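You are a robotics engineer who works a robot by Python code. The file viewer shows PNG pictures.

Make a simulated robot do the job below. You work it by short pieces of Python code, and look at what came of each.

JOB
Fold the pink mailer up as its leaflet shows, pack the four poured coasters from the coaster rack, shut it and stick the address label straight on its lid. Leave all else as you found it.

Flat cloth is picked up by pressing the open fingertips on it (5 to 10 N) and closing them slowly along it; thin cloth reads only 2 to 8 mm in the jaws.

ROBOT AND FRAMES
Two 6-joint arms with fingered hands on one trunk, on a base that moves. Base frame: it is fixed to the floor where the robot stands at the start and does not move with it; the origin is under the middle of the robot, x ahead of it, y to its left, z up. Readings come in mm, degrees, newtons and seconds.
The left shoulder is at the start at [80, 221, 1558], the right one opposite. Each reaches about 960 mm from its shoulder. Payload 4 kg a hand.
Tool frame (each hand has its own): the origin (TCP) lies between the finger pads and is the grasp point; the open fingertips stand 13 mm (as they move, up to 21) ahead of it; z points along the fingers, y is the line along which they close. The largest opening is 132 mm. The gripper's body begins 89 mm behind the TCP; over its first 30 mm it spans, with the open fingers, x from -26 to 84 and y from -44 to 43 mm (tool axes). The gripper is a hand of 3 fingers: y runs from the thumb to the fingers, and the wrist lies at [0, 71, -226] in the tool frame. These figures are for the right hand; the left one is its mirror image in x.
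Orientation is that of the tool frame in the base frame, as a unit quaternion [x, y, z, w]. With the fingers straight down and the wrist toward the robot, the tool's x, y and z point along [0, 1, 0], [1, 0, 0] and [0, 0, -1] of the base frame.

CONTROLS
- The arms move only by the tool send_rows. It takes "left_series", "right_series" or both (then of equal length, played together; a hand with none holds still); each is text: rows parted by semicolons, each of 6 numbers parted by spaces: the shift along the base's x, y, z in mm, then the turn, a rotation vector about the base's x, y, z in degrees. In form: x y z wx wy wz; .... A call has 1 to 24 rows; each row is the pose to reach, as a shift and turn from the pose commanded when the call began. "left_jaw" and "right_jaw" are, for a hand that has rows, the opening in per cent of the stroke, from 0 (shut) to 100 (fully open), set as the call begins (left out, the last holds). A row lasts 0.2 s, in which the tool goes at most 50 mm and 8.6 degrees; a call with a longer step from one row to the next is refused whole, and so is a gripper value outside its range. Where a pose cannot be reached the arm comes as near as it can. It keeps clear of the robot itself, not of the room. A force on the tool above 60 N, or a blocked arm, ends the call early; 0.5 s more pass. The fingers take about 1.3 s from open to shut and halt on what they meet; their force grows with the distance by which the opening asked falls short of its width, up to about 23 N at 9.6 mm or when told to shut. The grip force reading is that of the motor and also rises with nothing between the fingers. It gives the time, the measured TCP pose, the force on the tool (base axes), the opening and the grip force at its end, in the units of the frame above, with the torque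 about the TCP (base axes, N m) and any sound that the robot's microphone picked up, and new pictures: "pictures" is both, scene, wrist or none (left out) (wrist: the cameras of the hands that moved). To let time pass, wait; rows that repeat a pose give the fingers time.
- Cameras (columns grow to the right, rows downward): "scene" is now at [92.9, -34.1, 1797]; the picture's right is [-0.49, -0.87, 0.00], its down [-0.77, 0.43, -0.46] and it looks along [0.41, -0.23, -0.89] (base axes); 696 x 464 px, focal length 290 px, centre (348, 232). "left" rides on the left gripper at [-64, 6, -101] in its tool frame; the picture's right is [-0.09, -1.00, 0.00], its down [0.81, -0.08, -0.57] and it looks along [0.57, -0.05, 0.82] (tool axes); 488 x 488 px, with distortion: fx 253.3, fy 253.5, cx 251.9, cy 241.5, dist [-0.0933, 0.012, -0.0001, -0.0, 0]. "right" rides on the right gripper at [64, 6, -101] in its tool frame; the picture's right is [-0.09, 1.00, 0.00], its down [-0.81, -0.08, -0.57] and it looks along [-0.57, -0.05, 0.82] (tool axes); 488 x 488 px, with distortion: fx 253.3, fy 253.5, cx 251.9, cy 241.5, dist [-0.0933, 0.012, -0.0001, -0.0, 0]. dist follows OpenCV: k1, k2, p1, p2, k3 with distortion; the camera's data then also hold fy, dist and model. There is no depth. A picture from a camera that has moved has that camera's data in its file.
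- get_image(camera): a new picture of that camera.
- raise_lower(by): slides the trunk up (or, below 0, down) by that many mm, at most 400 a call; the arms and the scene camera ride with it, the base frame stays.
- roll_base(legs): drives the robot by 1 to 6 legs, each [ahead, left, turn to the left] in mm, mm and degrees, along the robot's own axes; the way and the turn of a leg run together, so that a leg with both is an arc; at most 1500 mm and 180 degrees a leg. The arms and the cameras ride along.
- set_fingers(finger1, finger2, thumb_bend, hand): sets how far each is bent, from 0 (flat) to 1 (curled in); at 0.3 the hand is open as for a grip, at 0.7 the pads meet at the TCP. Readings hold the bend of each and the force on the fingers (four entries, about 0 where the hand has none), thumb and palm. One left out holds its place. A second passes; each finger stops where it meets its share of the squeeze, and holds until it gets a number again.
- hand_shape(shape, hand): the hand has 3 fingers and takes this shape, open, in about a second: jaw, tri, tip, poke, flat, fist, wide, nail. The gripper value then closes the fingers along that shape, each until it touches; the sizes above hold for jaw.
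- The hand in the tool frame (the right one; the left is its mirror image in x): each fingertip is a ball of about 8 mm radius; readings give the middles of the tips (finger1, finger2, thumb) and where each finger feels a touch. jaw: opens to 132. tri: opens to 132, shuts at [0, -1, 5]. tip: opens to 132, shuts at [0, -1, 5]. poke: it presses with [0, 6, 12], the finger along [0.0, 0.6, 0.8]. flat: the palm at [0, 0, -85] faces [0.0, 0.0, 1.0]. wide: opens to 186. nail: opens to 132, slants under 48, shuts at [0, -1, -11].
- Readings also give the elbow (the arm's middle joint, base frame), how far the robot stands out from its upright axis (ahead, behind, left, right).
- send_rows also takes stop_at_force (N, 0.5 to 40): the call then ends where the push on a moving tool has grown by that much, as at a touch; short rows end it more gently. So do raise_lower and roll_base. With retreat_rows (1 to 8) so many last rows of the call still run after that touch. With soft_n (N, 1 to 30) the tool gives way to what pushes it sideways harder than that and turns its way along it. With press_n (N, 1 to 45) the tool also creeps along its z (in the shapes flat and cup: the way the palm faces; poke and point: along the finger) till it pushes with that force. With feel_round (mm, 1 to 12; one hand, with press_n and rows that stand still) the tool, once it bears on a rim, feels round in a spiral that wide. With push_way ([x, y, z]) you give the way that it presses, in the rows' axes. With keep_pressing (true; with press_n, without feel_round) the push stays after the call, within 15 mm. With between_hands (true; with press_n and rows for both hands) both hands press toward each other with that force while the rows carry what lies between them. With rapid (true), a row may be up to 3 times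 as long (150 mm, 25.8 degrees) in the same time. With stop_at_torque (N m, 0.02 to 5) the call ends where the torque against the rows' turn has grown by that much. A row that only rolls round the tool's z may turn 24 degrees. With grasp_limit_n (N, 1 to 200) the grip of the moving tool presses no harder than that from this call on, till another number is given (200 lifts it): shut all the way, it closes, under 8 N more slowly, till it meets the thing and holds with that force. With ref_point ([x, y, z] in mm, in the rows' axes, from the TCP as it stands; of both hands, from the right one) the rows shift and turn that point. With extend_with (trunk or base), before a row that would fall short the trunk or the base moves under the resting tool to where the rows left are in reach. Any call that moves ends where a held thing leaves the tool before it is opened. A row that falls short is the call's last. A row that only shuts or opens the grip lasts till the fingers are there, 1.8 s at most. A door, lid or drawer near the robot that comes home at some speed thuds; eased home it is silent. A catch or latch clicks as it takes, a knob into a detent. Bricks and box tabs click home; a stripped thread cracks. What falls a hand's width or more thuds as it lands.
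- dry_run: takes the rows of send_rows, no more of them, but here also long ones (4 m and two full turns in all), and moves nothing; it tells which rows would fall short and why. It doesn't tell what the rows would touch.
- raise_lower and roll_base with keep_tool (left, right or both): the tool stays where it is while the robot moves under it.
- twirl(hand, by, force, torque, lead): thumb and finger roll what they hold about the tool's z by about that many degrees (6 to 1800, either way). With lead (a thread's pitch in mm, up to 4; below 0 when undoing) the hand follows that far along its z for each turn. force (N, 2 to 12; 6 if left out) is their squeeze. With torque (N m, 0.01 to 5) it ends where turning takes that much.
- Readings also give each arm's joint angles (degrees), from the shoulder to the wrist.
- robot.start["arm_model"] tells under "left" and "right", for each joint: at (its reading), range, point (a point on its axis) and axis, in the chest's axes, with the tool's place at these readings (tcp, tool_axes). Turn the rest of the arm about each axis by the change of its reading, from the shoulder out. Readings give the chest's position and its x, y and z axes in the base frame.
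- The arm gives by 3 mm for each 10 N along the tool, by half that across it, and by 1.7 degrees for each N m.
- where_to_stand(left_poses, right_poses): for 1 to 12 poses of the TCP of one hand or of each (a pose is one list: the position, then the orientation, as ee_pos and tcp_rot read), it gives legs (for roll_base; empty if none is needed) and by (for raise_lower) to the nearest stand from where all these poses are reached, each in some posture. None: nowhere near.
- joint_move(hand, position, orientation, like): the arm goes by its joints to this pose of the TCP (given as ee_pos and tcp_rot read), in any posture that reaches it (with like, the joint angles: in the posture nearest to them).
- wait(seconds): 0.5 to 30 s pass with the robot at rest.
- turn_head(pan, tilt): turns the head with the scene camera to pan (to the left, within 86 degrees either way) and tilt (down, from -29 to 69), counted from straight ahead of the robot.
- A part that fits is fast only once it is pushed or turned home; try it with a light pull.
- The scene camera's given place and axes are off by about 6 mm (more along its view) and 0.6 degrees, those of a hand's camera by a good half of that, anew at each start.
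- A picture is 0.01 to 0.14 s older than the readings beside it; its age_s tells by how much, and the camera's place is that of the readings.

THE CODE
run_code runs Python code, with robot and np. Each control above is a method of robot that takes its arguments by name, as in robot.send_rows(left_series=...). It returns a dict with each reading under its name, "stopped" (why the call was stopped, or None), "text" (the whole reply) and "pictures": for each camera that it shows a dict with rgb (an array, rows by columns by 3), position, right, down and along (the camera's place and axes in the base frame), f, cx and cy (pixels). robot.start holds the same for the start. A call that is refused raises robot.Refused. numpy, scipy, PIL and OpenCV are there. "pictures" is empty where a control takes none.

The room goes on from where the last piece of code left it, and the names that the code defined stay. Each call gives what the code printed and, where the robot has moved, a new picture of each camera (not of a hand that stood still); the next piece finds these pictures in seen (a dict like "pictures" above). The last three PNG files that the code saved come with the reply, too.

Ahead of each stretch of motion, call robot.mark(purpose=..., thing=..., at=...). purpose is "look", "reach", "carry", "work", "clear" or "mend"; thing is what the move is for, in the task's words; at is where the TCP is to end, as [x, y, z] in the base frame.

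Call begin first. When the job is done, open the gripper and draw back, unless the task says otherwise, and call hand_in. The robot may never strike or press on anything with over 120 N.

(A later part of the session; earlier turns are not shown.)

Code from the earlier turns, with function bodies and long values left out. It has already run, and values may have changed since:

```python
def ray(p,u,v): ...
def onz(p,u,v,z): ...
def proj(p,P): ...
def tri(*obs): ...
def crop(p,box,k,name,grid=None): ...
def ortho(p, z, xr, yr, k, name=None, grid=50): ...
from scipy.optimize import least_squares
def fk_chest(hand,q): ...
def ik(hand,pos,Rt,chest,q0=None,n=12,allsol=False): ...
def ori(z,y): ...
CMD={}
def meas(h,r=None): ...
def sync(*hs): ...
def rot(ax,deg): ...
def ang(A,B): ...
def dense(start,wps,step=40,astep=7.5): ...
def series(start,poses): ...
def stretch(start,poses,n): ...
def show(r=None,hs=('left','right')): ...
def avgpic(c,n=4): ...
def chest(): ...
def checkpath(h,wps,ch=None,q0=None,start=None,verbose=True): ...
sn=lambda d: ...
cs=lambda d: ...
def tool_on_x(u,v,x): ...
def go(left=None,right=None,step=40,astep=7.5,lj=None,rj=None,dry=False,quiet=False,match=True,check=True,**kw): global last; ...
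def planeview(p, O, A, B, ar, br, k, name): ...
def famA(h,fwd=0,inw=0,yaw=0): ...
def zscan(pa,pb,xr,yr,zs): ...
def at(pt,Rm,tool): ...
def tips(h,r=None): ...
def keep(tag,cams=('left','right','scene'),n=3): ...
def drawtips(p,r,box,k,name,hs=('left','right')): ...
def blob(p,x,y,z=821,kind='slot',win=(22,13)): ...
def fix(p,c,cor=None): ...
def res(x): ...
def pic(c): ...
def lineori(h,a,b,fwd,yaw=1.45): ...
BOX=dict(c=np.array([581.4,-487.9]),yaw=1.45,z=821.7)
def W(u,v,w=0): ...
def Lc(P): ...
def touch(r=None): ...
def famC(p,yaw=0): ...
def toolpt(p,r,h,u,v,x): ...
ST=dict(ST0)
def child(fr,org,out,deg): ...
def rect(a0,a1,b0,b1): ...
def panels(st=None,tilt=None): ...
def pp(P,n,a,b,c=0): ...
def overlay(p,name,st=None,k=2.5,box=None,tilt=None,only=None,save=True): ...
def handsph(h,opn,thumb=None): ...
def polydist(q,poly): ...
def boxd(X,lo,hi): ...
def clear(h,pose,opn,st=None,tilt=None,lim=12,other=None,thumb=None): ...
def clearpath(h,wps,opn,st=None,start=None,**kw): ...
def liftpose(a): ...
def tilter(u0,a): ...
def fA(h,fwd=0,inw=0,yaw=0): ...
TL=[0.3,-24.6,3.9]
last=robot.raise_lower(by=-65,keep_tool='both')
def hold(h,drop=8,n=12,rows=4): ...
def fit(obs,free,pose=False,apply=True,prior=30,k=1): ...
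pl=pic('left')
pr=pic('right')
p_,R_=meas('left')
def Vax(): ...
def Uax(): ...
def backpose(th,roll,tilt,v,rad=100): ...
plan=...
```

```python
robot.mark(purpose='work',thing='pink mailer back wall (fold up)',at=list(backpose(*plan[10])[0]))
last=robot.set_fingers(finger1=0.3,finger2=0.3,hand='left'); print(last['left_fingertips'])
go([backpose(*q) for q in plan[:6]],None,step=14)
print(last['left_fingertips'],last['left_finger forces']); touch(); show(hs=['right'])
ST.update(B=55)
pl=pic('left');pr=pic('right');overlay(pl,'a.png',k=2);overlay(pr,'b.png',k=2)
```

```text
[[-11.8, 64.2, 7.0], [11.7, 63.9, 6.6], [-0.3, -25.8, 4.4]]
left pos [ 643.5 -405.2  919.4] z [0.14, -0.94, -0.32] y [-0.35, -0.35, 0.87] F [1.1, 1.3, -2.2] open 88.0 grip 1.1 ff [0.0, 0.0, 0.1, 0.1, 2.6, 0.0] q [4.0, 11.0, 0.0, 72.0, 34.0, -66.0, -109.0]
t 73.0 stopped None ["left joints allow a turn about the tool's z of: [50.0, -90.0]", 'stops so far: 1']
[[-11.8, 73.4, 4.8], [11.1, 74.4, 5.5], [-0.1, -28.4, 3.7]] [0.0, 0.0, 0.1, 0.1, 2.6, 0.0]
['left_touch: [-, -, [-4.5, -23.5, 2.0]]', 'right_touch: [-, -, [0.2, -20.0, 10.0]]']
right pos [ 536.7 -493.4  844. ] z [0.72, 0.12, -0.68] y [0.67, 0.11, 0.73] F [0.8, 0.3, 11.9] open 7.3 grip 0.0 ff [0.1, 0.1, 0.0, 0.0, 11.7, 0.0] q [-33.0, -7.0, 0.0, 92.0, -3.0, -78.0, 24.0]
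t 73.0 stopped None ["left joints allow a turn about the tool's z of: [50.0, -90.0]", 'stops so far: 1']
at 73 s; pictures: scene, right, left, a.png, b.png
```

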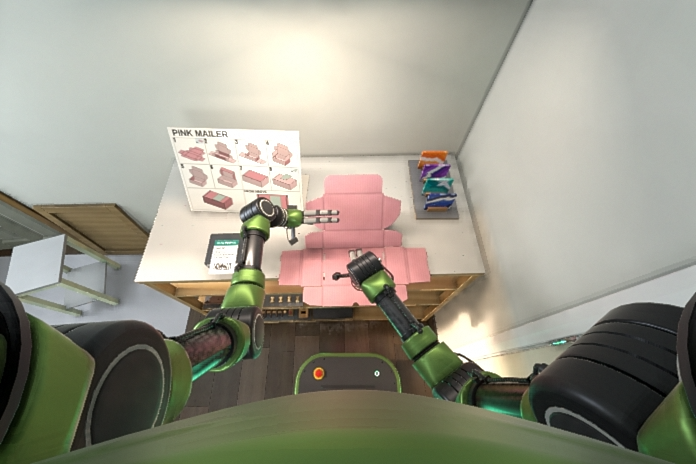

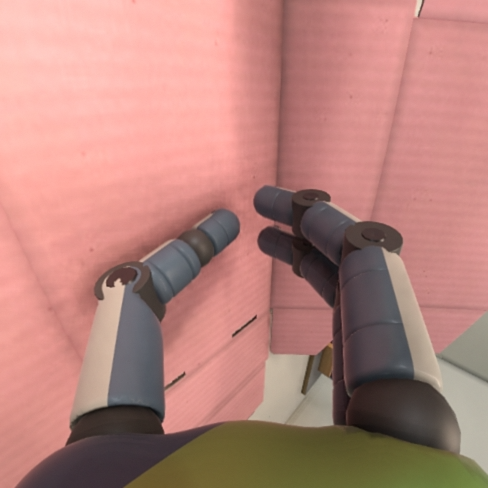

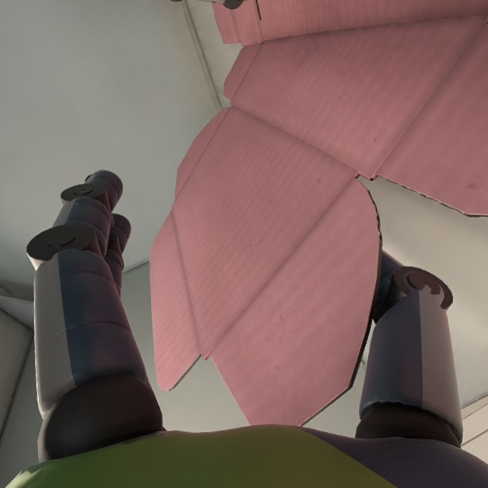

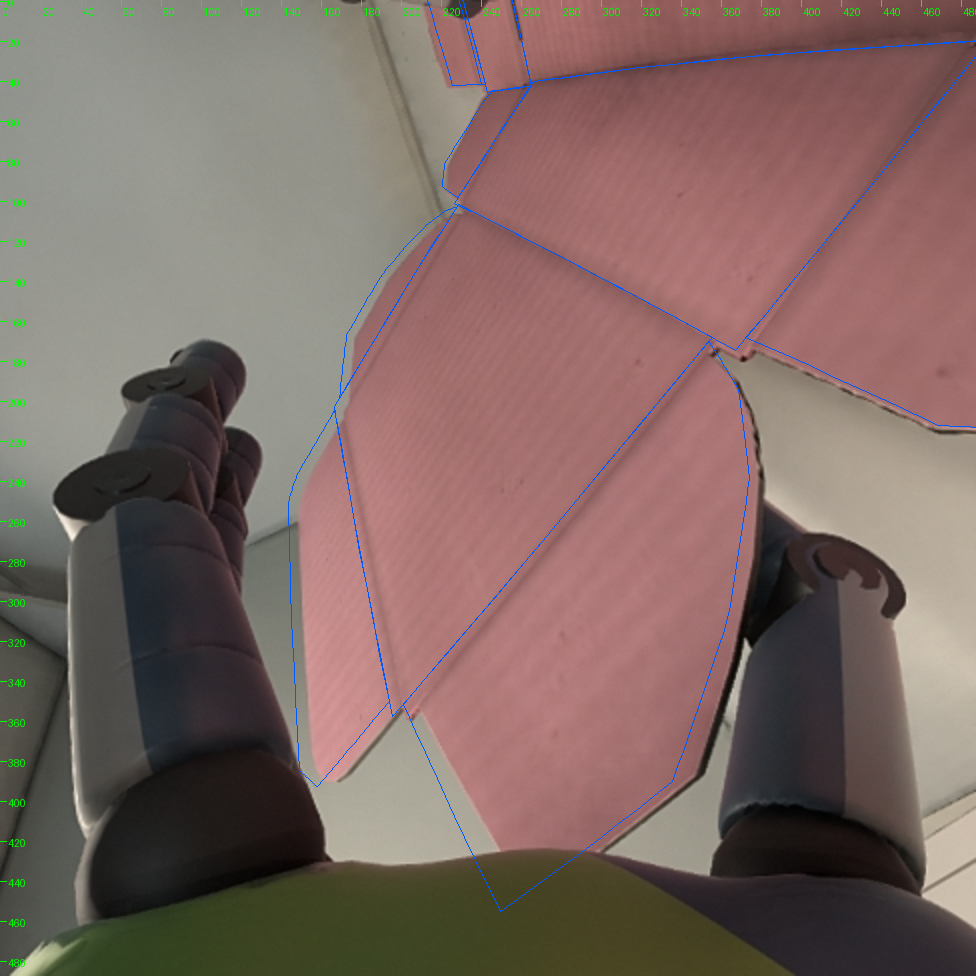

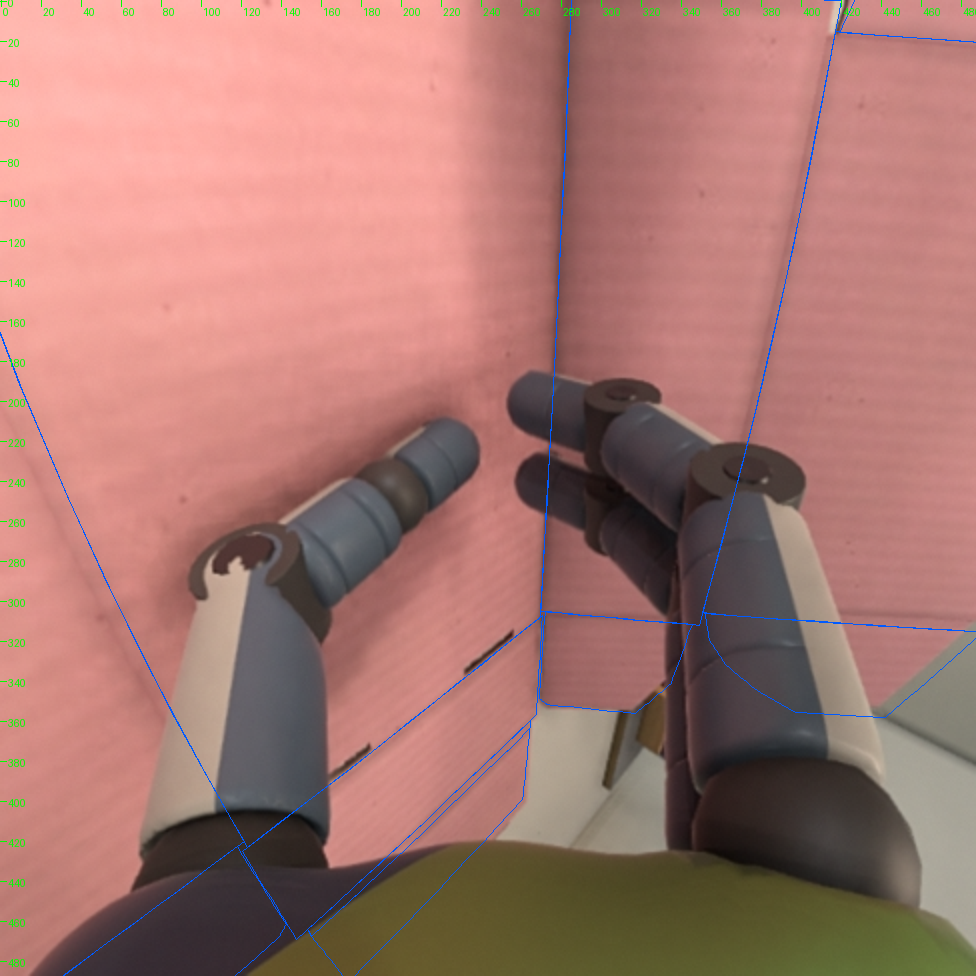

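```python
def bp(th): return backpose(th,np.interp(th,[q[0] for q in plan],[q[1] for q in plan]),70,87)
go([bp(t) for t in (62,69,76,83,90,96,102,108)],None,step=14)
print(last['left_finger forces']); ST.update(B=106)
pl=pic('left');pr=pic('right');overlay(pl,'a.png',k=2);overlay(pr,'b.png',k=2)
```

```text
left pos [ 545.4 -406.8  934.5] z [0.28, -0.94, -0.21] y [-0.74, -0.35, 0.58] F [2.3, -1.5, -1.0] open 87.0 grip 0.8 ff [0.0, 0.0, 0.1, 0.0, 1.9, 0.0] q [6.0, -12.0, 0.0, 92.0, 54.0, -44.0, -138.0]
t 75.2 stopped None ["left joints allow a turn about the tool's z of: [20.0, -130.0]", 'stops so far: 1']
[0.0, 0.0, 0.1, 0.0, 1.9, 0.0]
at 75 s; pictures: scene, left, a.png, b.png
```

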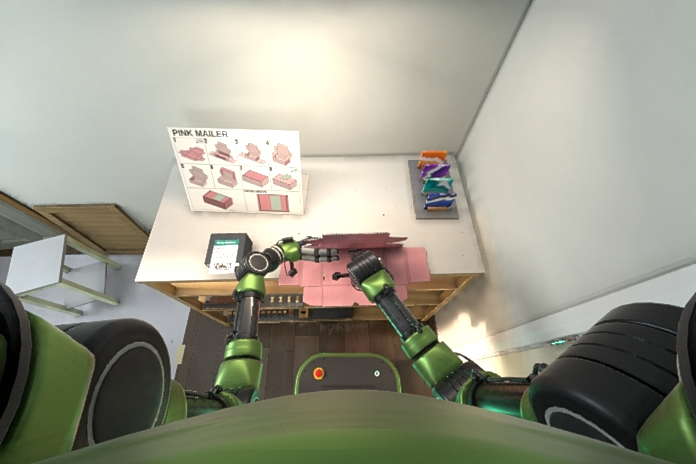

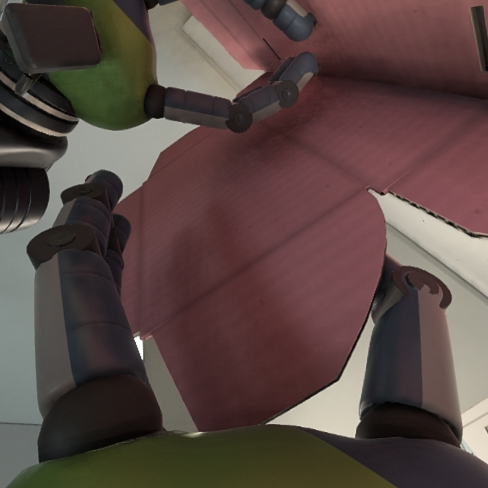

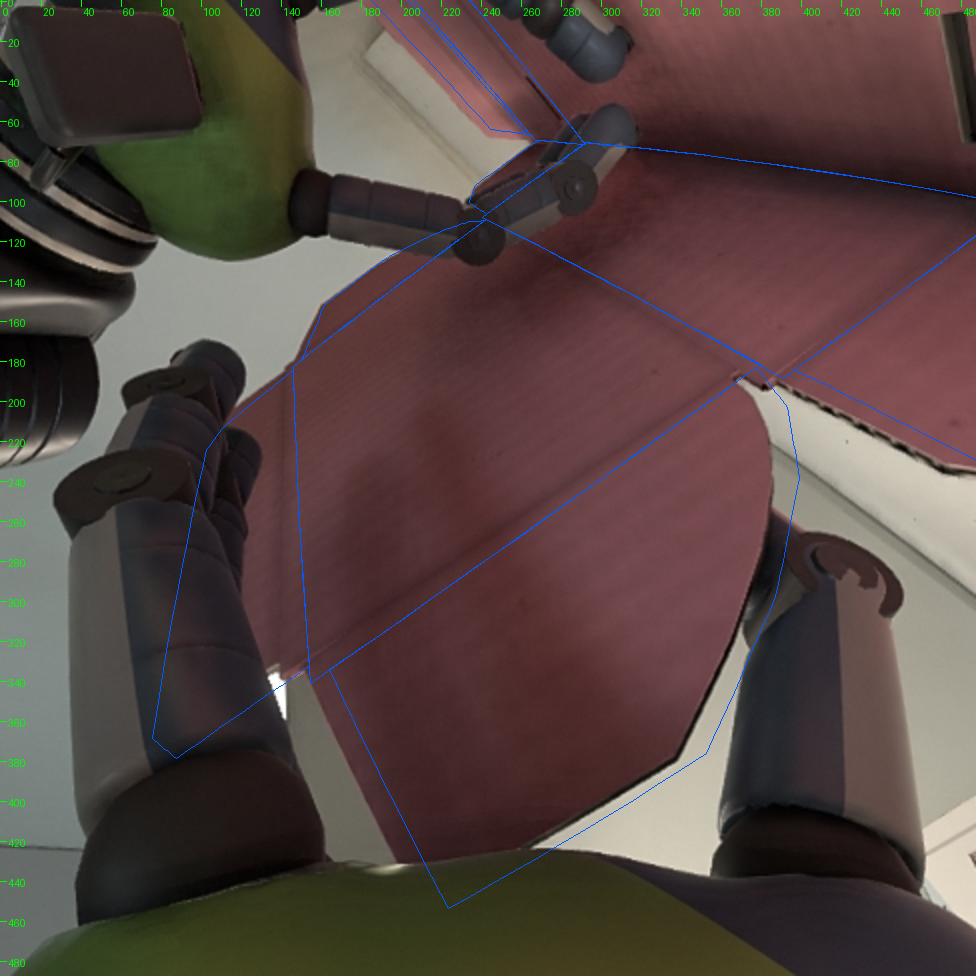

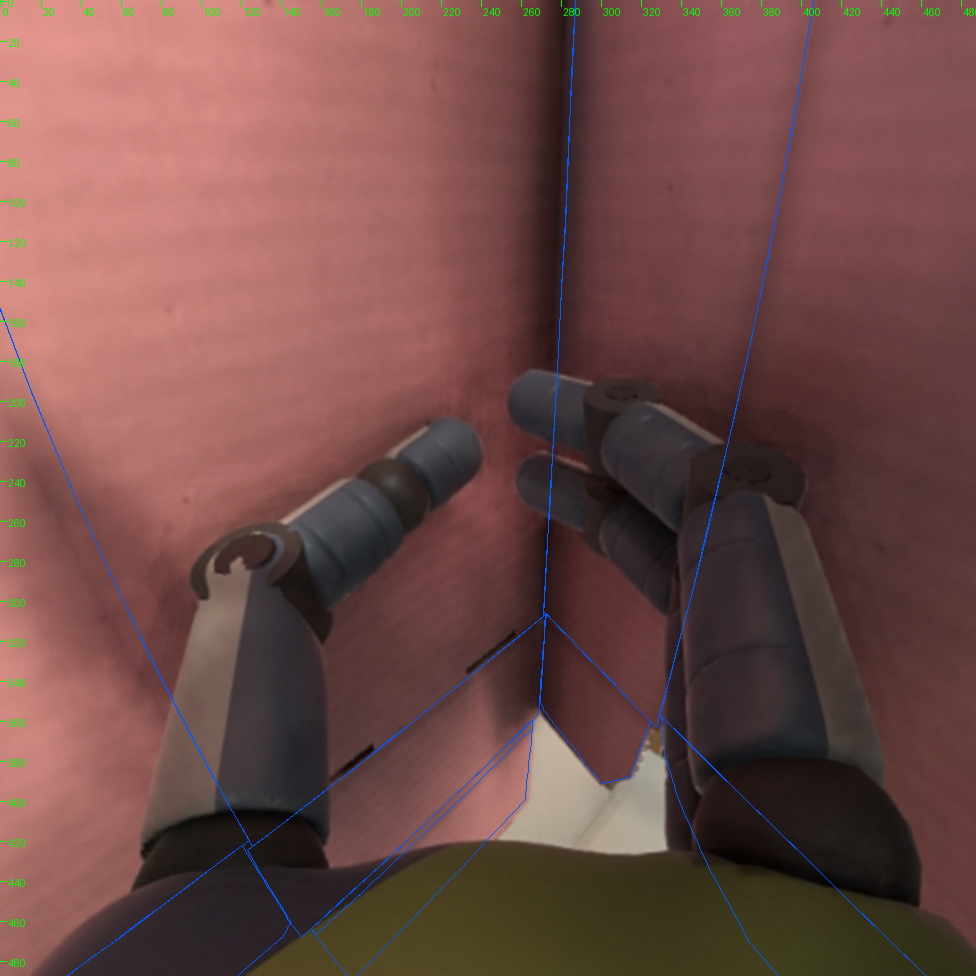

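```python
go([bp(t) for t in (101,94,87,80)],None,step=14)
print(last['left_finger forces']); ST.update(B=85)
pl=pic('left');pr=pic('right');overlay(pl,'a.png',k=2);overlay(pr,'b.png',k=2)
```

```text
left pos [ 601.7 -406.4  937.2] z [0.21, -0.94, -0.28] y [-0.54, -0.35, 0.77] F [0.5, -0.3, -1.2] open 85.9 grip 0.0 ff [0.0, 0.0, 0.0, 0.0, 0.9, 0.0] q [5.0, -0.0, 0.0, 86.0, 38.0, -59.0, -116.0]
t 76.6 stopped None ["left joints allow a turn about the tool's z of: [40.0, -110.0]", 'stops so far: 1']
[0.0, 0.0, 0.0, 0.0, 0.9, 0.0]
at 77 s; pictures: scene, left, a.png, b.png
```

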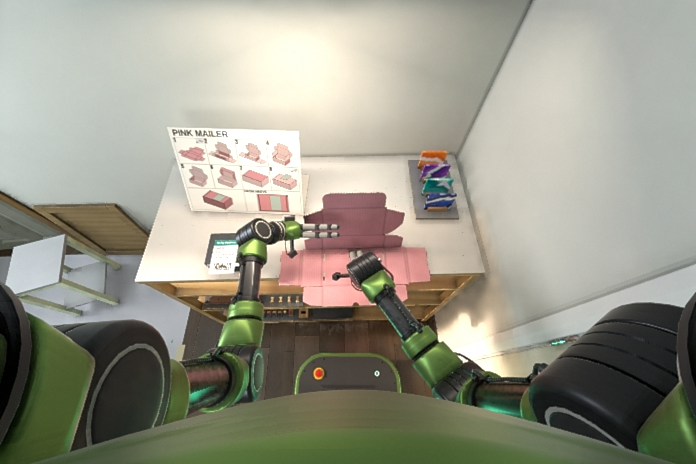

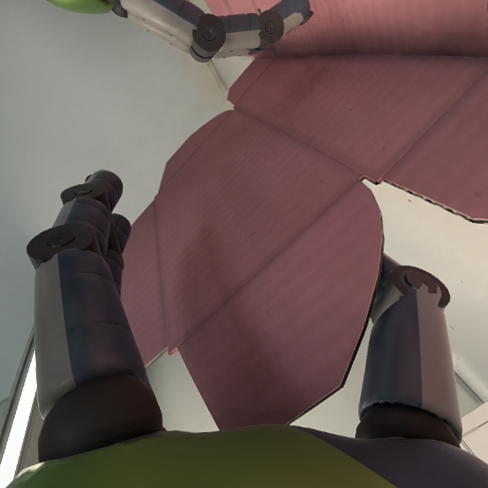

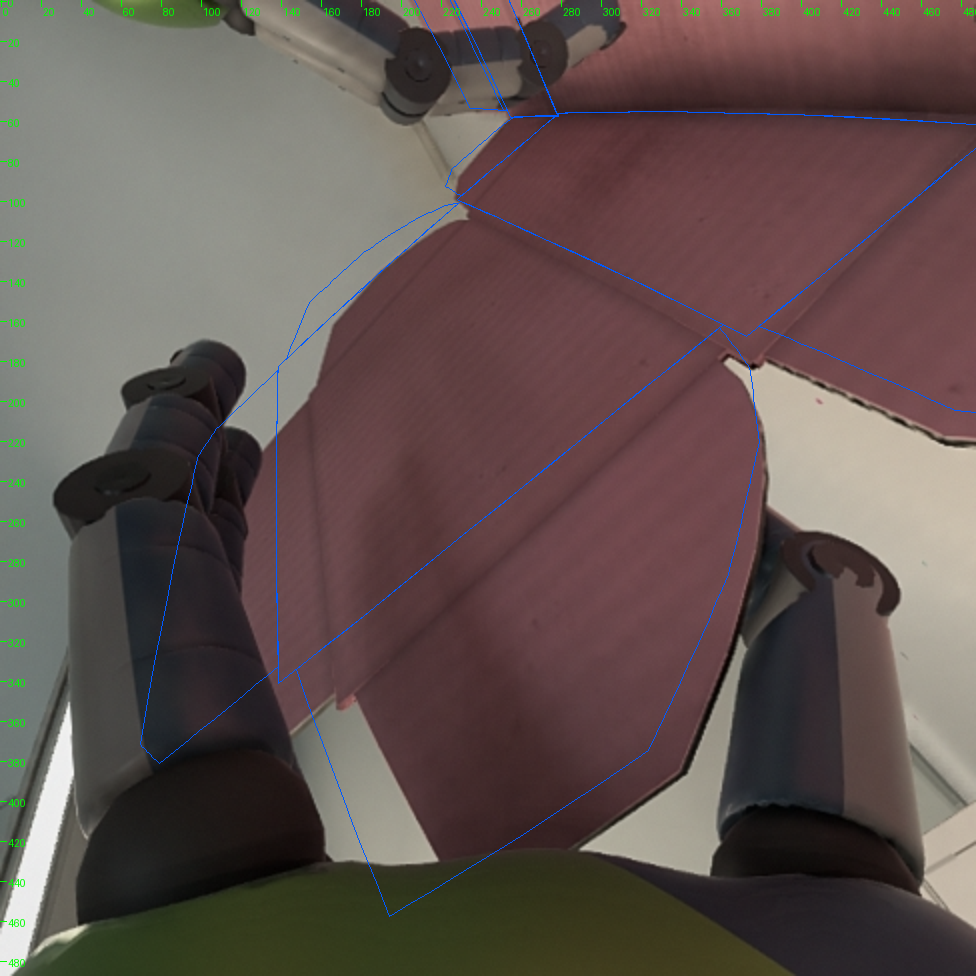

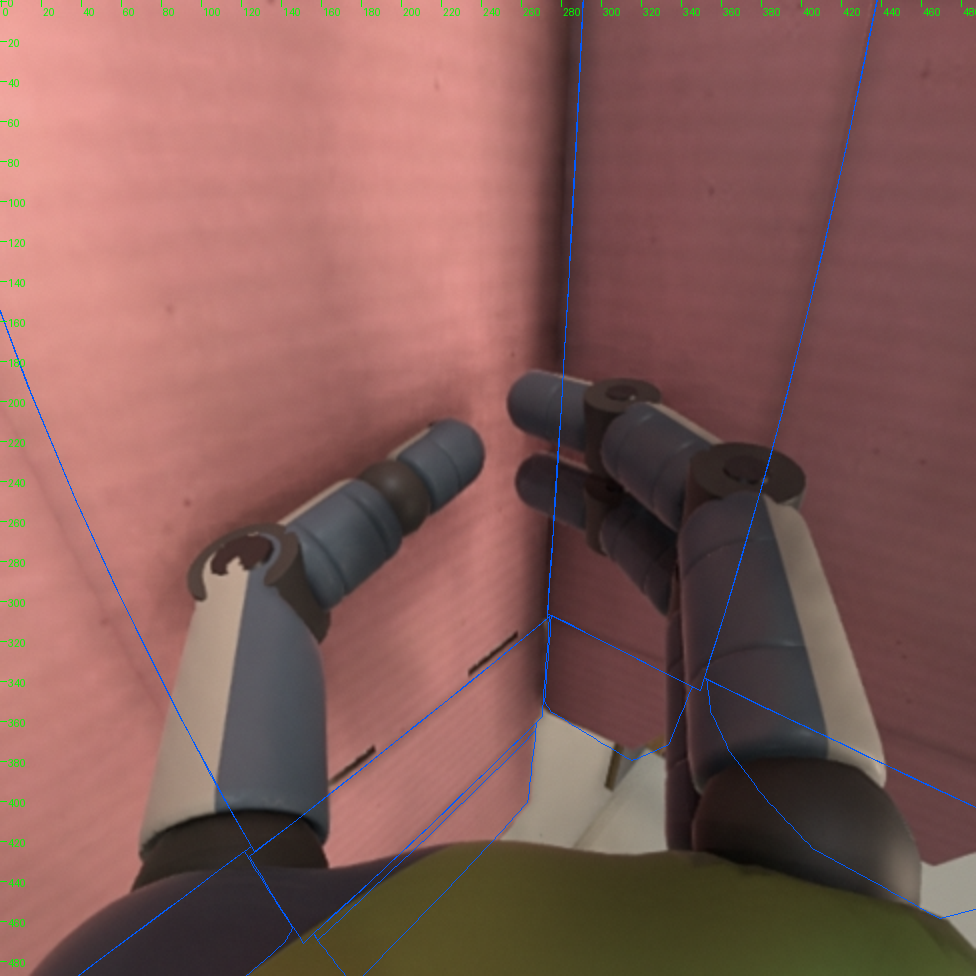

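```python
fit([(pl,'wL',58,57,684,772),(pl,'lid',127,97,342,708),(pl,'lid',0,97,722,357),(pl,'B',68,104,757,365),(pl,'lid',0,-97,468,218),(pl,'lid',127,-97,312,397),(pl,'eBL',38,63,945,440),(pl,'wR',58,57,334,326)],['B','lid','wL'],k=2)
go([bp(t) for t in (73,66,60)],None,step=14)
print(last['left_finger forces'])
pl=pic('left');overlay(pl,'a.png',dict(B=65),k=2)
```

```text
{'B': np.float64(78.0), 'lid': np.float64(1.4), 'wL': np.float64(4.1)} [ 522.8 -489.7] 0.9 res [  0.6  -2.7   2.3  -1.8   6.5  -2.8   0.5  -0.4   1.5  -1.6  -1.4  -3.3
   4.9   0.3  22.3 -27.6]
left pos [ 635.3 -406.4  925. ] z [0.16, -0.94, -0.31] y [-0.39, -0.35, 0.86] F [0.1, 0.5, -1.3] open 85.3 grip 0.4 ff [0.1, 0.0, 0.0, 0.0, 0.3, 0.1] q [4.0, 9.0, 0.0, 75.0, 35.0, -66.0, -110.0]
t 77.8 stopped None ["left joints allow a turn about the tool's z of: [40.0, -100.0]", 'stops so far: 1']
[0.1, 0.0, 0.0, 0.0, 0.3, 0.1]
at 78 s; pictures: scene, left, a.png
```

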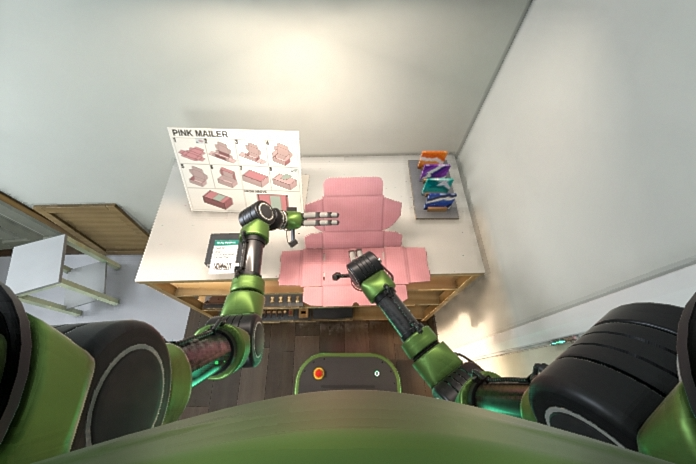

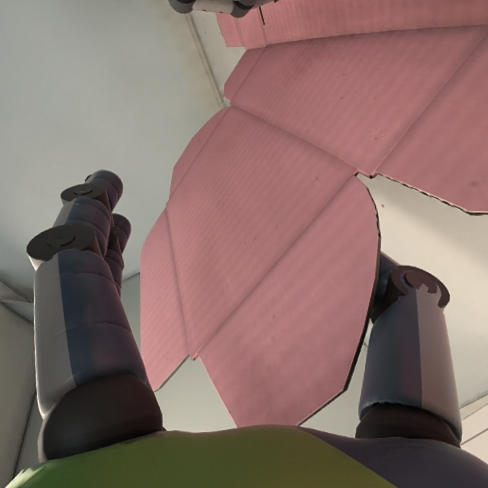

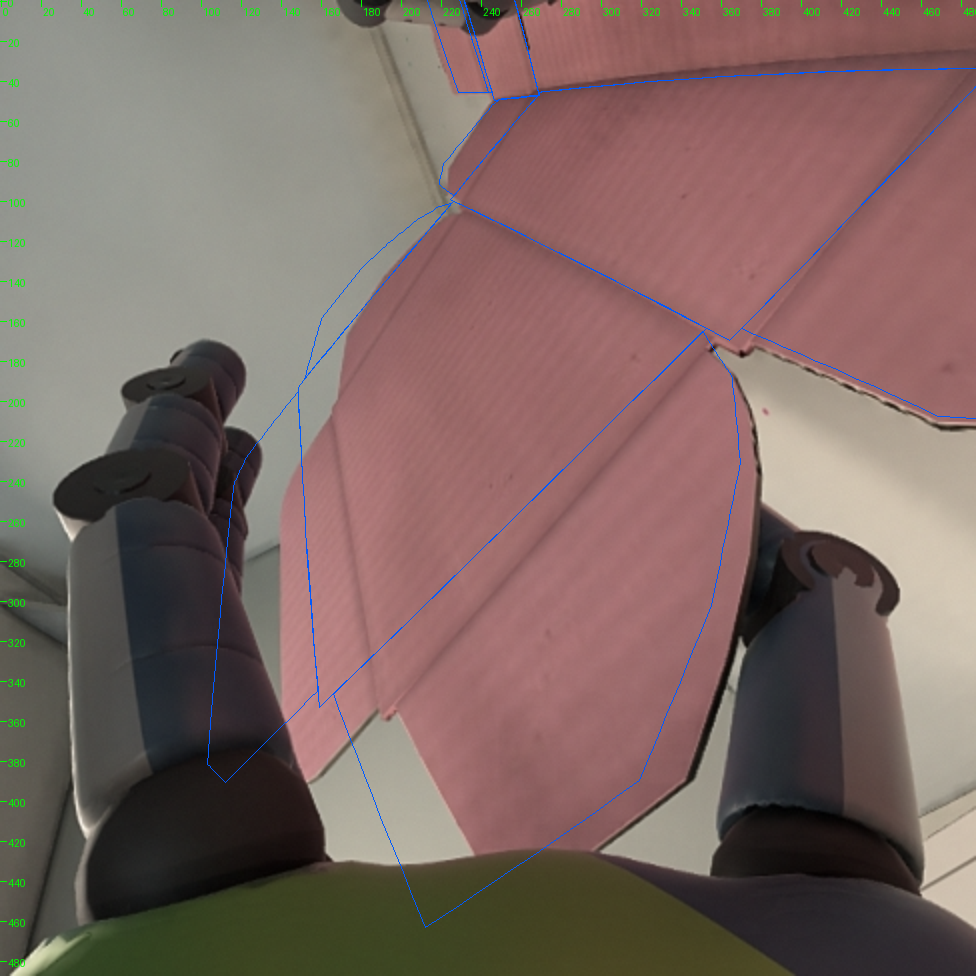

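```python
ST.update(B=56,lid=0,wL=0)
def contact(h,Rm,opn,st,n,a,b,side=-1,extra=0,digs=('f1T','f2T','thT'),thumb=None):
    """tip that leads toward the panel touches it at (a,b), from its back (side -1) or face (+1)"""
    P=panels(st);N=P[n][0][3]*side;A,nm=handsph(h,opn,thumb)
    idx=[nm.index(k) for k in digs];i=min(idx,key=lambda i:(Rm@A[i,:3])@N)
    return at(pp(P,n,a,b)+N*(9+(1.7 if side<0 else 0)-extra),Rm,A[i,:3])
def op(th):
    T=[40,56,75,90,110,130,150,165]
    roll=np.interp(th,T,[-32,-28,-15,-6,2,8,12,12]);tilt=np.interp(th,T,[70,70,68,64,56,48,42,40]);yw=np.interp(th,T,[14,16,18,20,20,15,8,4])
    Rm=rot([0,0,1],-yw)@rot(Vax(),-roll)@fA('left',0,tilt)
    return contact('left',Rm,0,dict(B=th),'B',np.interp(th,[56,110,150],[86,80,62]),np.interp(th,[56,110,150],[84,80,60]))
RPn=famC(10,8); pinch=(W(-117,0,0),RPn)
for th in (56,65,75,90,100,110,120,130,140,150,160,165):
    print(th,clear('left',op(th),0,dict(B=th),other=(pinch,2),lim=8),clear('right',pinch,2,dict(B=th),lim=15))
a0=op(56);Nb=panels()['B'][0][3]
wl=[(CMD['left'][0]+Vax()*30-Nb*5,None),(CMD['left'][0]+Vax()*100-Nb*5,None),(CMD['left'][0]+Vax()*135+[5,0,-5],rot(Vax(),15)@CMD['left'][1]),(a0[0]+Vax()*110-Nb*14,a0[1]),(a0[0]-Nb*10,a0[1])]
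clearpath('left',wl[:3],132,thumb=32); clearpath('left',wl[3:],0,start=wl[2]);clearpath('left',wl[3:4],60,start=wl[2])
checkpath('left',wl+[op(t) for t in range(56,165,8)]); go(wl+[op(t) for t in range(56,165,8)],None,dry=True)
```

```text
56 {'lid': (-1, 'f12'), 'wL': (-1, 'f11'), 'leaflet': (-4, 'wrist')} {'F': (-3, 'thT')}
65 {'lid': (0, 'f1T'), 'wL': (1, 'f11')} {'F': (-3, 'thT')}
75 {'lid': (0, 'f1T'), 'wL': (3, 'f12')} {'F': (-3, 'thT')}
90 {'B': (8, 'f1T'), 'lid': (0, 'f1T'), 'wL': (6, 'f12')} {'F': (-3, 'thT')}
100 {'B': (7, 'f1T'), 'lid': (0, 'f1T')} {'F': (-3, 'thT')}
110 {'B': (6, 'f1T'), 'lid': (0, 'f1T')} {'F': (-3, 'thT')}
120 {'B': (3, 'f1T'), 'lid': (0, 'f1T'), 'wL': (5, 'cam')} {'F': (-3, 'thT')}
130 {'B': (1, 'f1T'), 'lid': (0, 'f1T'), 'wL': (4, 'cam')} {'F': (-3, 'thT')}
140 {'B': (0, 'f1T'), 'lid': (0, 'f1T')} {'F': (-3, 'thT')}
150 {'B': (0, 'f1T'), 'lid': (2, 'f1T')} {'F': (-3, 'thT')}
160 {'B': (0, 'f1T'), 'lid': (2, 'f1T')} {'F': (-3, 'thT')}
165 {'B': (0, 'f1T'), 'lid': (2, 'f1T')} {'F': (-3, 'thT'), 'lid': (13, 'f21'), 'tuck': (3, 'f21')}
left clear {'lid': (-6, 'thT', 0), 'wL': (-6, 'th1', 0)} of 15
left clear {'leaflet': (-14, 'wrist', 17), 'wL': (9, 'f11', 19), 'lid': (9, 'f12', 20)} of 21
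left clear {'leaflet': (-12, 'wrist', 8), 'table': (9, 'th2', 8)} of 9
left worst 63.4 end q [-12.  -0.   0.  88.  -1. -76. -82.] min [ -12.   -0.    0.   12.   -1.  -90. -121.] max [ 19.  47.   0.  88.  38. -67. -82.]
left hand would fall short: row 4, 5, 6, 7, 8, 9 (row 4: the arm is stretched; short by 3.0 mm and 2.0 degrees; another posture of the arm reaches the last pose; with extend_with the robot looks for a place from which the rows are in reach)
left fingertips at the last pose, as now bent (base frame): [[518.0, -485.0, 898.0], [542.0, -487.0, 904.0], [549.0, -411.0, 838.0]]
at 78 s; pictures: scene
```

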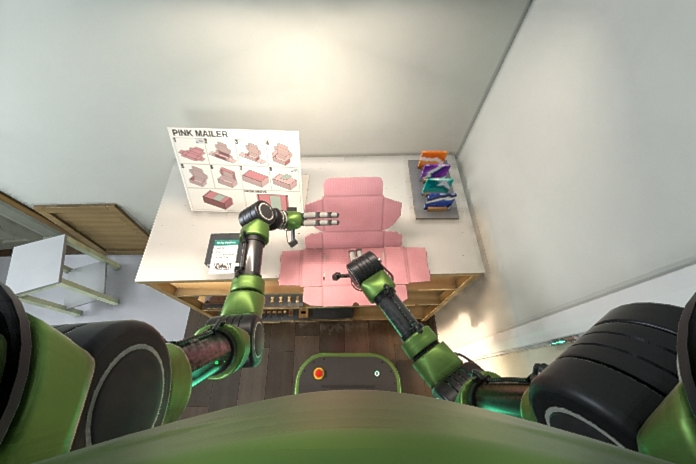

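```python
ST.update(B=59)
wr=[(CMD['right'][0]+[-12,0,22],None),(W(-130,-6,50),famC(32,8)),(W(-163,-6,25),famC(20,8)),(W(-158,-4,0),RPn),(W(-117,0,-0.5),RPn,20)]
clearpath('right',wr,33,start=(CMD['right'][0]+[0,0,10],CMD['right'][1]))
robot.mark(purpose='reach',thing='pink mailer front wall (hold it while the back wall is over-folded)',at=list(W(-117,0,0)))
go(None,wr[:1],quiet=True)
go(None,wr[1:],rj=22)
last=robot.set_fingers(finger1=0.08,finger2=0.08,hand='left'); print(last['left_fingertips'])
pl=pic('left');pr=pic('right');overlay(pl,'a.png',k=2);overlay(pr,'b.png',k=2)
```

```text
right clear {'base': (3, 'thT', 0), 'table': (5, 'thT', 0)} of 29
right pos [ 409.5 -492.   820.7] z [0.97, 0.15, -0.17] y [0.17, 0.03, 0.98] F [-0.8, 0.2, 0.5] open 29.2 grip 0.1 ff [0.1, 0.0, 0.1, 0.0, 0.0, 0.1] q [-70.0, -21.0, 0.0, 82.0, -48.0, -50.0, 90.0]
t 81.3 stopped None ["right joints allow a turn about the tool's z of: [40.0, -150.0]", 'stops so far: 1']
[[-11.6, 96.3, -7.1], [12.4, 95.4, -7.5], [0.1, -24.7, 3.8]]
at 82 s; pictures: scene, right, left, a.png, b.png
```

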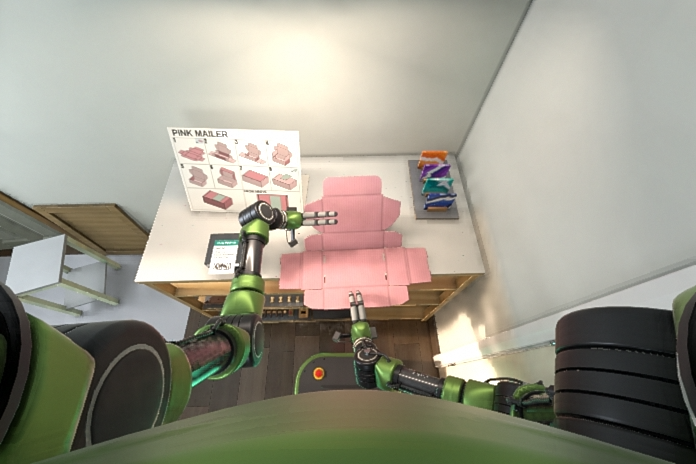

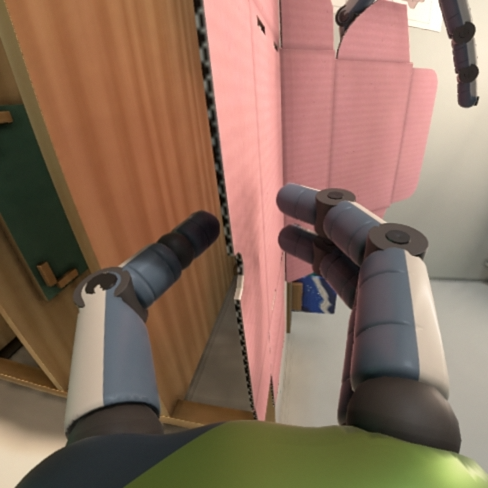

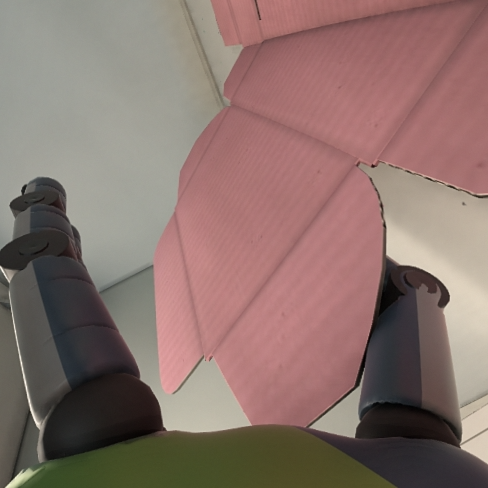

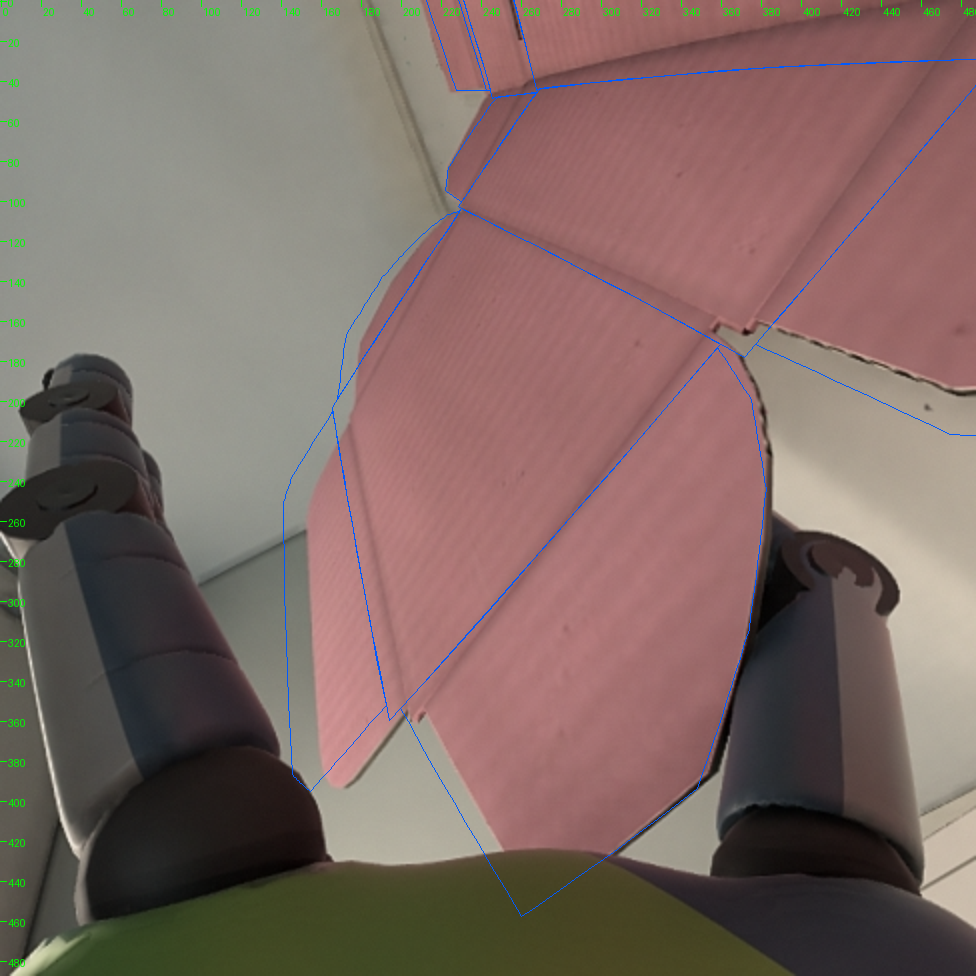

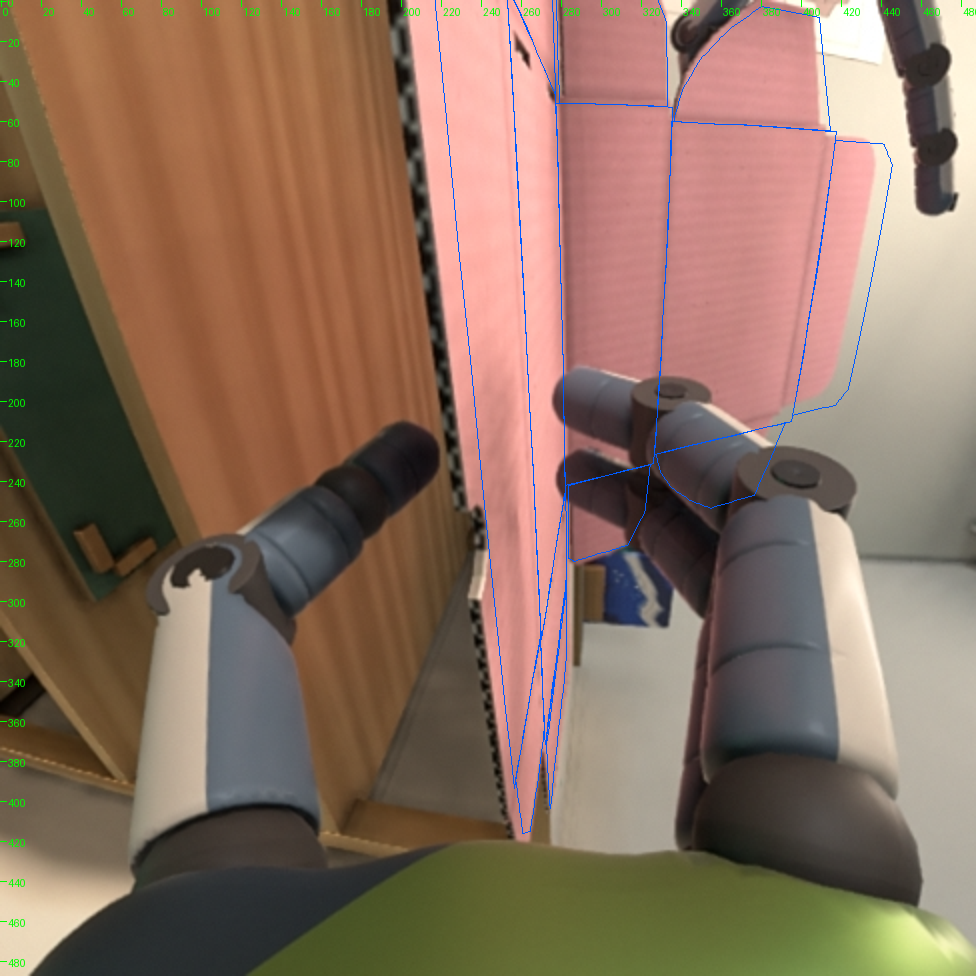

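```python
c_prev=BOX['c'].copy()
fit([(pl,'lid',0,97,718,325),(pl,'B',68,104,752,326),(pl,'eBL',38,63,955,388),(pl,'lid',127,97,420,718),(pl,'wL',58,57,712,765),(pl,'lid',0,-97,462,210),(pl,'base',66.3,-107.5,527,80),(pr,'F',68,11,480,508),(pr,'F',68,-11,482,598),(pr,'base',-34.5,102,522,50)],['B','lid','wL','F'],pose=True,k=2,apply=True)
print(Lc(tips('right')))
```

```text
{'B': np.float64(54.9), 'lid': np.float64(-0.2), 'wL': np.float64(2.6), 'F': np.float64(-0.1)} [ 517.7 -495.1] 2.71 res [ 3.  -4.  -2.1  0.8  1.8 -1.   0.1 -1.9  0.  -1.8  2.4 -0.1  3.1  2.8
 -1.7 -2.   2.6 -4.1  0.7  5.8]
[[-100.6   21.6   19.8]
 [ -98.    -3.1   20. ]
 [-107.8    7.9  -24.8]]
at 82 s; pictures: none, as the robot has not moved
```

```python
robot.mark(purpose='work',thing='pink mailer front wall (pinch and hold)',at=list(CMD['right'][0]+[4,2,0]))
def shut(h,n,maxwait=3):
    global last
    w=[(None,None)]*2
    go(w if h=='left' else None,w if h=='right' else None,grasp_limit_n=n,quiet=True,check=False,**{h[0]+'j':0})
    t=0
    while last[h+'_grip_force']<min(.6*n,8) and t<maxwait: last=robot.wait(seconds=0.5);t+=.5
    show(hs=[h])
shut('right',20)
def movebox(h,c,yaw,dz=0):
    p,Rm=CMD[h];Rz=rot([0,0,1],yaw-BOX['yaw']);o=np.r_[BOX['c'],0]
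    return (np.r_[c,dz]+Rz@(p-o),Rz@Rm)
tg=movebox('right',[522.5,-490.5],1.3)
go(None,[tg+(4,)]); BOX['c']=np.array([522.5,-490.5]);BOX['yaw']=1.3
print(last['left_fingertips'],last['left_finger forces'])
def handsph(h,opn,thumb=None):
    S=[]
    def dig(x,sg,o,nm):
        ty=np.interp(o,[0,3,203],[1,9.5,110]);tz=np.interp(ty,[0,74.5,96,102,110],[4.5,4.5,-7,-13,-24])
        j2=(np.interp(ty,[1,24,50,74.5,102],[32,45,53,54,66]),np.interp(ty,[1,24,74.5,102],[-46,-47,-51,-58]));j3=(np.interp(ty,[1,24,50,74.5,102],[18,37,56,68,88]),np.interp(ty,[1,24,74.5,102],[-15,-14,-17,-32]))
        L=[((30,-88),14),(j2,13),(j3,10),((ty,tz),9)]
        for i,((a,ra),(b,rb)) in enumerate(zip(L[:-1],L[1:])):
            for t in (0,.33,.66): S.append((x,sg*(a[0]+(b[0]-a[0])*t),a[1]+(b[1]-a[1])*t,ra+(rb-ra)*t,nm+str(i)))
        S.append((x,sg*ty,tz,9,nm+'T'))
    dig(12,1,opn,'f1');dig(-12,1,opn,'f2');dig(0,-1,opn if thumb is None else thumb,'th')
    for y in (-18,0,18):
        for z in (-112,-130): S.append((0,y,z,30,'body'))
    S+=[(0,5,-150,40,'body'),(0,26,-172,42,'body'),(0,48,-199,42,'wrist'),(0,71,-226,60,'wrist'),(45,6,-115,10,'cam'),(69,6,-106,19,'cam')]
    A=np.array([a[:4] for a in S],float)
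    if h=='left': A[:,0]*=-1
    return A,[a[4] for a in S]
fo=2*(last['left_fingertips'][0][1]-8.5)
def op(th):
    T=[57,70,85,100,120,135,150,165]
    roll=np.interp(th,T,[24,22,17,12,10,10,10,10]);tilt=np.interp(th,T,[70,78,88,90,84,68,54,46]);v=np.interp(th,T,[87,96,106,108,104,92,84,80]);rad=np.interp(th,T,[100,102,104,104,98,88,78,74])
    return at(pp(panels(dict(B=th,lid=0)),'B',rad,v,-11),rot(Vax(),-roll)@fA('left',0,tilt),TL)
for th in (60,70,80,90,95,100,105,110,120,130,140,150,160,165):
    print(th,clear('left',op(th),fo,dict(B=th,lid=0,wL=0),other=(CMD['right'],2),lim=14,thumb=32.6))
checkpath('left',[op(t) for t in range(60,166,7)]); go([op(t) for t in range(60,166,7)],None,dry=True)
```

```text
right pos [ 409.6 -492.1  820.9] z [0.97, 0.15, -0.17] y [0.17, 0.03, 0.98] F [0.9, 0.0, 0.0] open 0.2 grip 20.2 ff [10.3, 9.2, 0.1, 0.0, 19.2, 0.0] q [-70.0, -21.0, 0.0, 82.0, -48.0, -50.0, 90.0]
t 84.3 stopped None ["right joints allow a turn about the tool's z of: [40.0, -150.0]", 'stops so far: 1']
right pos [ 410.9 -483.5  821. ] z [0.98, 0.13, -0.17] y [0.17, 0.02, 0.99] F [-1.0, -0.3, 0.5] open 0.2 grip 20.0 ff [10.3, 9.9, 0.0, 0.1, 19.4, 0.1] q [-71.0, -20.0, 0.0, 80.0, -48.0, -52.0, 91.0]
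t 85.5 stopped None ["right joints allow a turn about the tool's z of: [40.0, -140.0]", 'stops so far: 1']
[[-11.6, 96.3, -7.1], [12.4, 95.4, -7.5], [0.1, -24.7, 3.8]] [0.0, 0.1, 0.0, 0.0, 0.5, 0.1]
60 {'lid': (0, 'thT'), 'wL': (-2, 'th0')}
70 {'lid': (0, 'thT'), 'wL': (0, 'thT')}
80 {'lid': (1, 'thT'), 'wL': (0, 'thT')}
90 {'lid': (4, 'thT'), 'wL': (0, 'thT')}
95 {'lid': (4, 'thT'), 'wL': (0, 'thT')}
100 {'eBL': (13, 'th1'), 'lid': (5, 'thT'), 'wL': (0, 'th2')}
105 {'eBL': (12, 'th1'), 'lid': (4, 'thT'), 'tuck': (14, 'f1T'), 'wL': (-2, 'th2')}
110 {'eBL': (11, 'th1'), 'lid': (3, 'thT'), 'wL': (-3, 'th2')}
120 {'eBL': (10, 'th1'), 'lid': (2, 'thT'), 'wL': (-5, 'th2')}
130 {'B': (11, 'th2'), 'eBL': (11, 'th2'), 'lid': (0, 'thT'), 'wL': (-5, 'th1')}
140 {'B': (7, 'th2'), 'eBL': (9, 'th2'), 'lid': (-1, 'th2'), 'wL': (-3, 'th2')}
150 {'B': (4, 'th2'), 'eBL': (6, 'th2'), 'lid': (0, 'th2'), 'wL': (-1, 'th2')}
160 {'B': (3, 'thT'), 'eBL': (6, 'th2'), 'lid': (0, 'thT'), 'wL': (1, 'th2')}
165 {'B': (2, 'thT'), 'eBL': (6, 'th2'), 'lid': (0, 'thT'), 'wL': (2, 'th2')}
left worst 0.0 end q [-10.  -6.   0.  95.   4. -78. -79.] min [ -10.   -6.    0.   66.    4.  -84. -119.] max [ 13.  11.   0.  95.  51. -66. -79.]
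every row is in reach
left fingertips at the last pose, as now bent (base frame): [[490.0, -488.0, 942.0], [514.0, -487.0, 946.0], [517.0, -411.0, 851.0]]
at 85 s; pictures: scene, right
```

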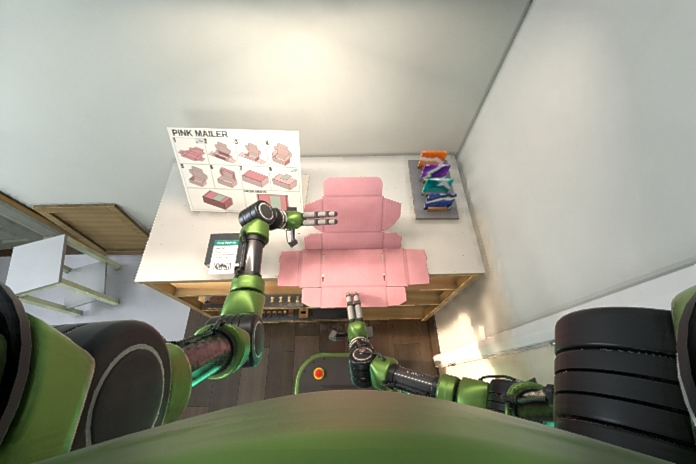

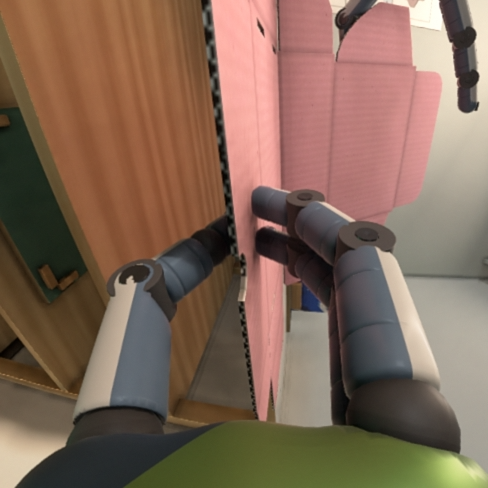

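```python
def op(th):
    T=[57,64,80,100,112,124,136,150,165]
    roll=np.interp(th,T,[24,22,18,11,8,8,8,8,8]);tilt=np.interp(th,T,[70,86,90,89,82,70,58,49,44]);v=np.interp(th,T,[87,113,112,109,104,96,88,82,78]);rad=np.interp(th,T,[100,104,104,104,102,96,88,80,74])
    return at(pp(panels(dict(B=th,lid=0)),'B',rad,v,-11),rot(Vax(),-roll)@fA('left',0,tilt),TL)
for th in (64,90,95,100,105,110,120,130,140,150,160):
    print(th,clear('left',op(th),fo,dict(B=th,lid=0,wL=0),other=(CMD['right'],2),lim=14,thumb=32.6))
robot.mark(purpose='work',thing='pink mailer back wall (over-fold its crease)',at=list(op(150)[0]))
go([op(t) for t in (60,64,72,80,88,96,103,110,118)],None,step=15)
print(last['left_finger forces'],last['right_force'],last['right_moment']);ST.update(B=117,lid=0,wL=0)
pl=pic('left');pr=pic('right');overlay(pl,'a.png',k=2);overlay(pr,'b.png',k=2)
```

```text
64 {'lid': (8, 'thT'), 'wL': (0, 'thT')}
90 {'lid': (6, 'thT'), 'wL': (0, 'thT')}
95 {'lid': (6, 'thT'), 'wL': (0, 'thT')}
100 {'lid': (5, 'thT'), 'wL': (-1, 'th2')}
105 {'lid': (4, 'thT'), 'tuck': (10, 'f1T'), 'wL': (-2, 'th1')}
110 {'lid': (2, 'thT'), 'wL': (-4, 'th1')}
120 {'lid': (0, 'thT'), 'wL': (-4, 'th1')}
130 {'B': (13, 'th2'), 'lid': (-1, 'th2'), 'wL': (-3, 'th2')}
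140 {'B': (10, 'th2'), 'eBL': (12, 'th2'), 'lid': (0, 'th2'), 'wL': (-1, 'th2')}
150 {'B': (6, 'thT'), 'eBL': (10, 'th2'), 'lid': (0, 'thT'), 'wL': (1, 'th2')}
160 {'B': (3, 'thT'), 'eBL': (8, 'th2'), 'lid': (0, 'thT'), 'wL': (2, 'th2')}
left pos [ 545.5 -389.3  941.9] z [0.07, -0.97, -0.24] y [-0.15, -0.24, 0.96] F [5.1, 7.2, 1.9] open 107.5 grip 7.5 ff [4.5, 0.0, 0.0, 0.0, 10.2, 0.1] q [10.0, 1.0, 0.0, 86.0, 37.0, -85.0, -104.0]
t 88.1 stopped None ["left joints allow a turn about the tool's z of: [60.0, -50.0]", 'stops so far: 1']
[4.5, 0.0, 0.0, 0.0, 10.2, 0.1] [-4.3, -4.4, 2.4] [0.03, -0.07, 0.1]
at 88 s; pictures: scene, left, a.png, b.png
```

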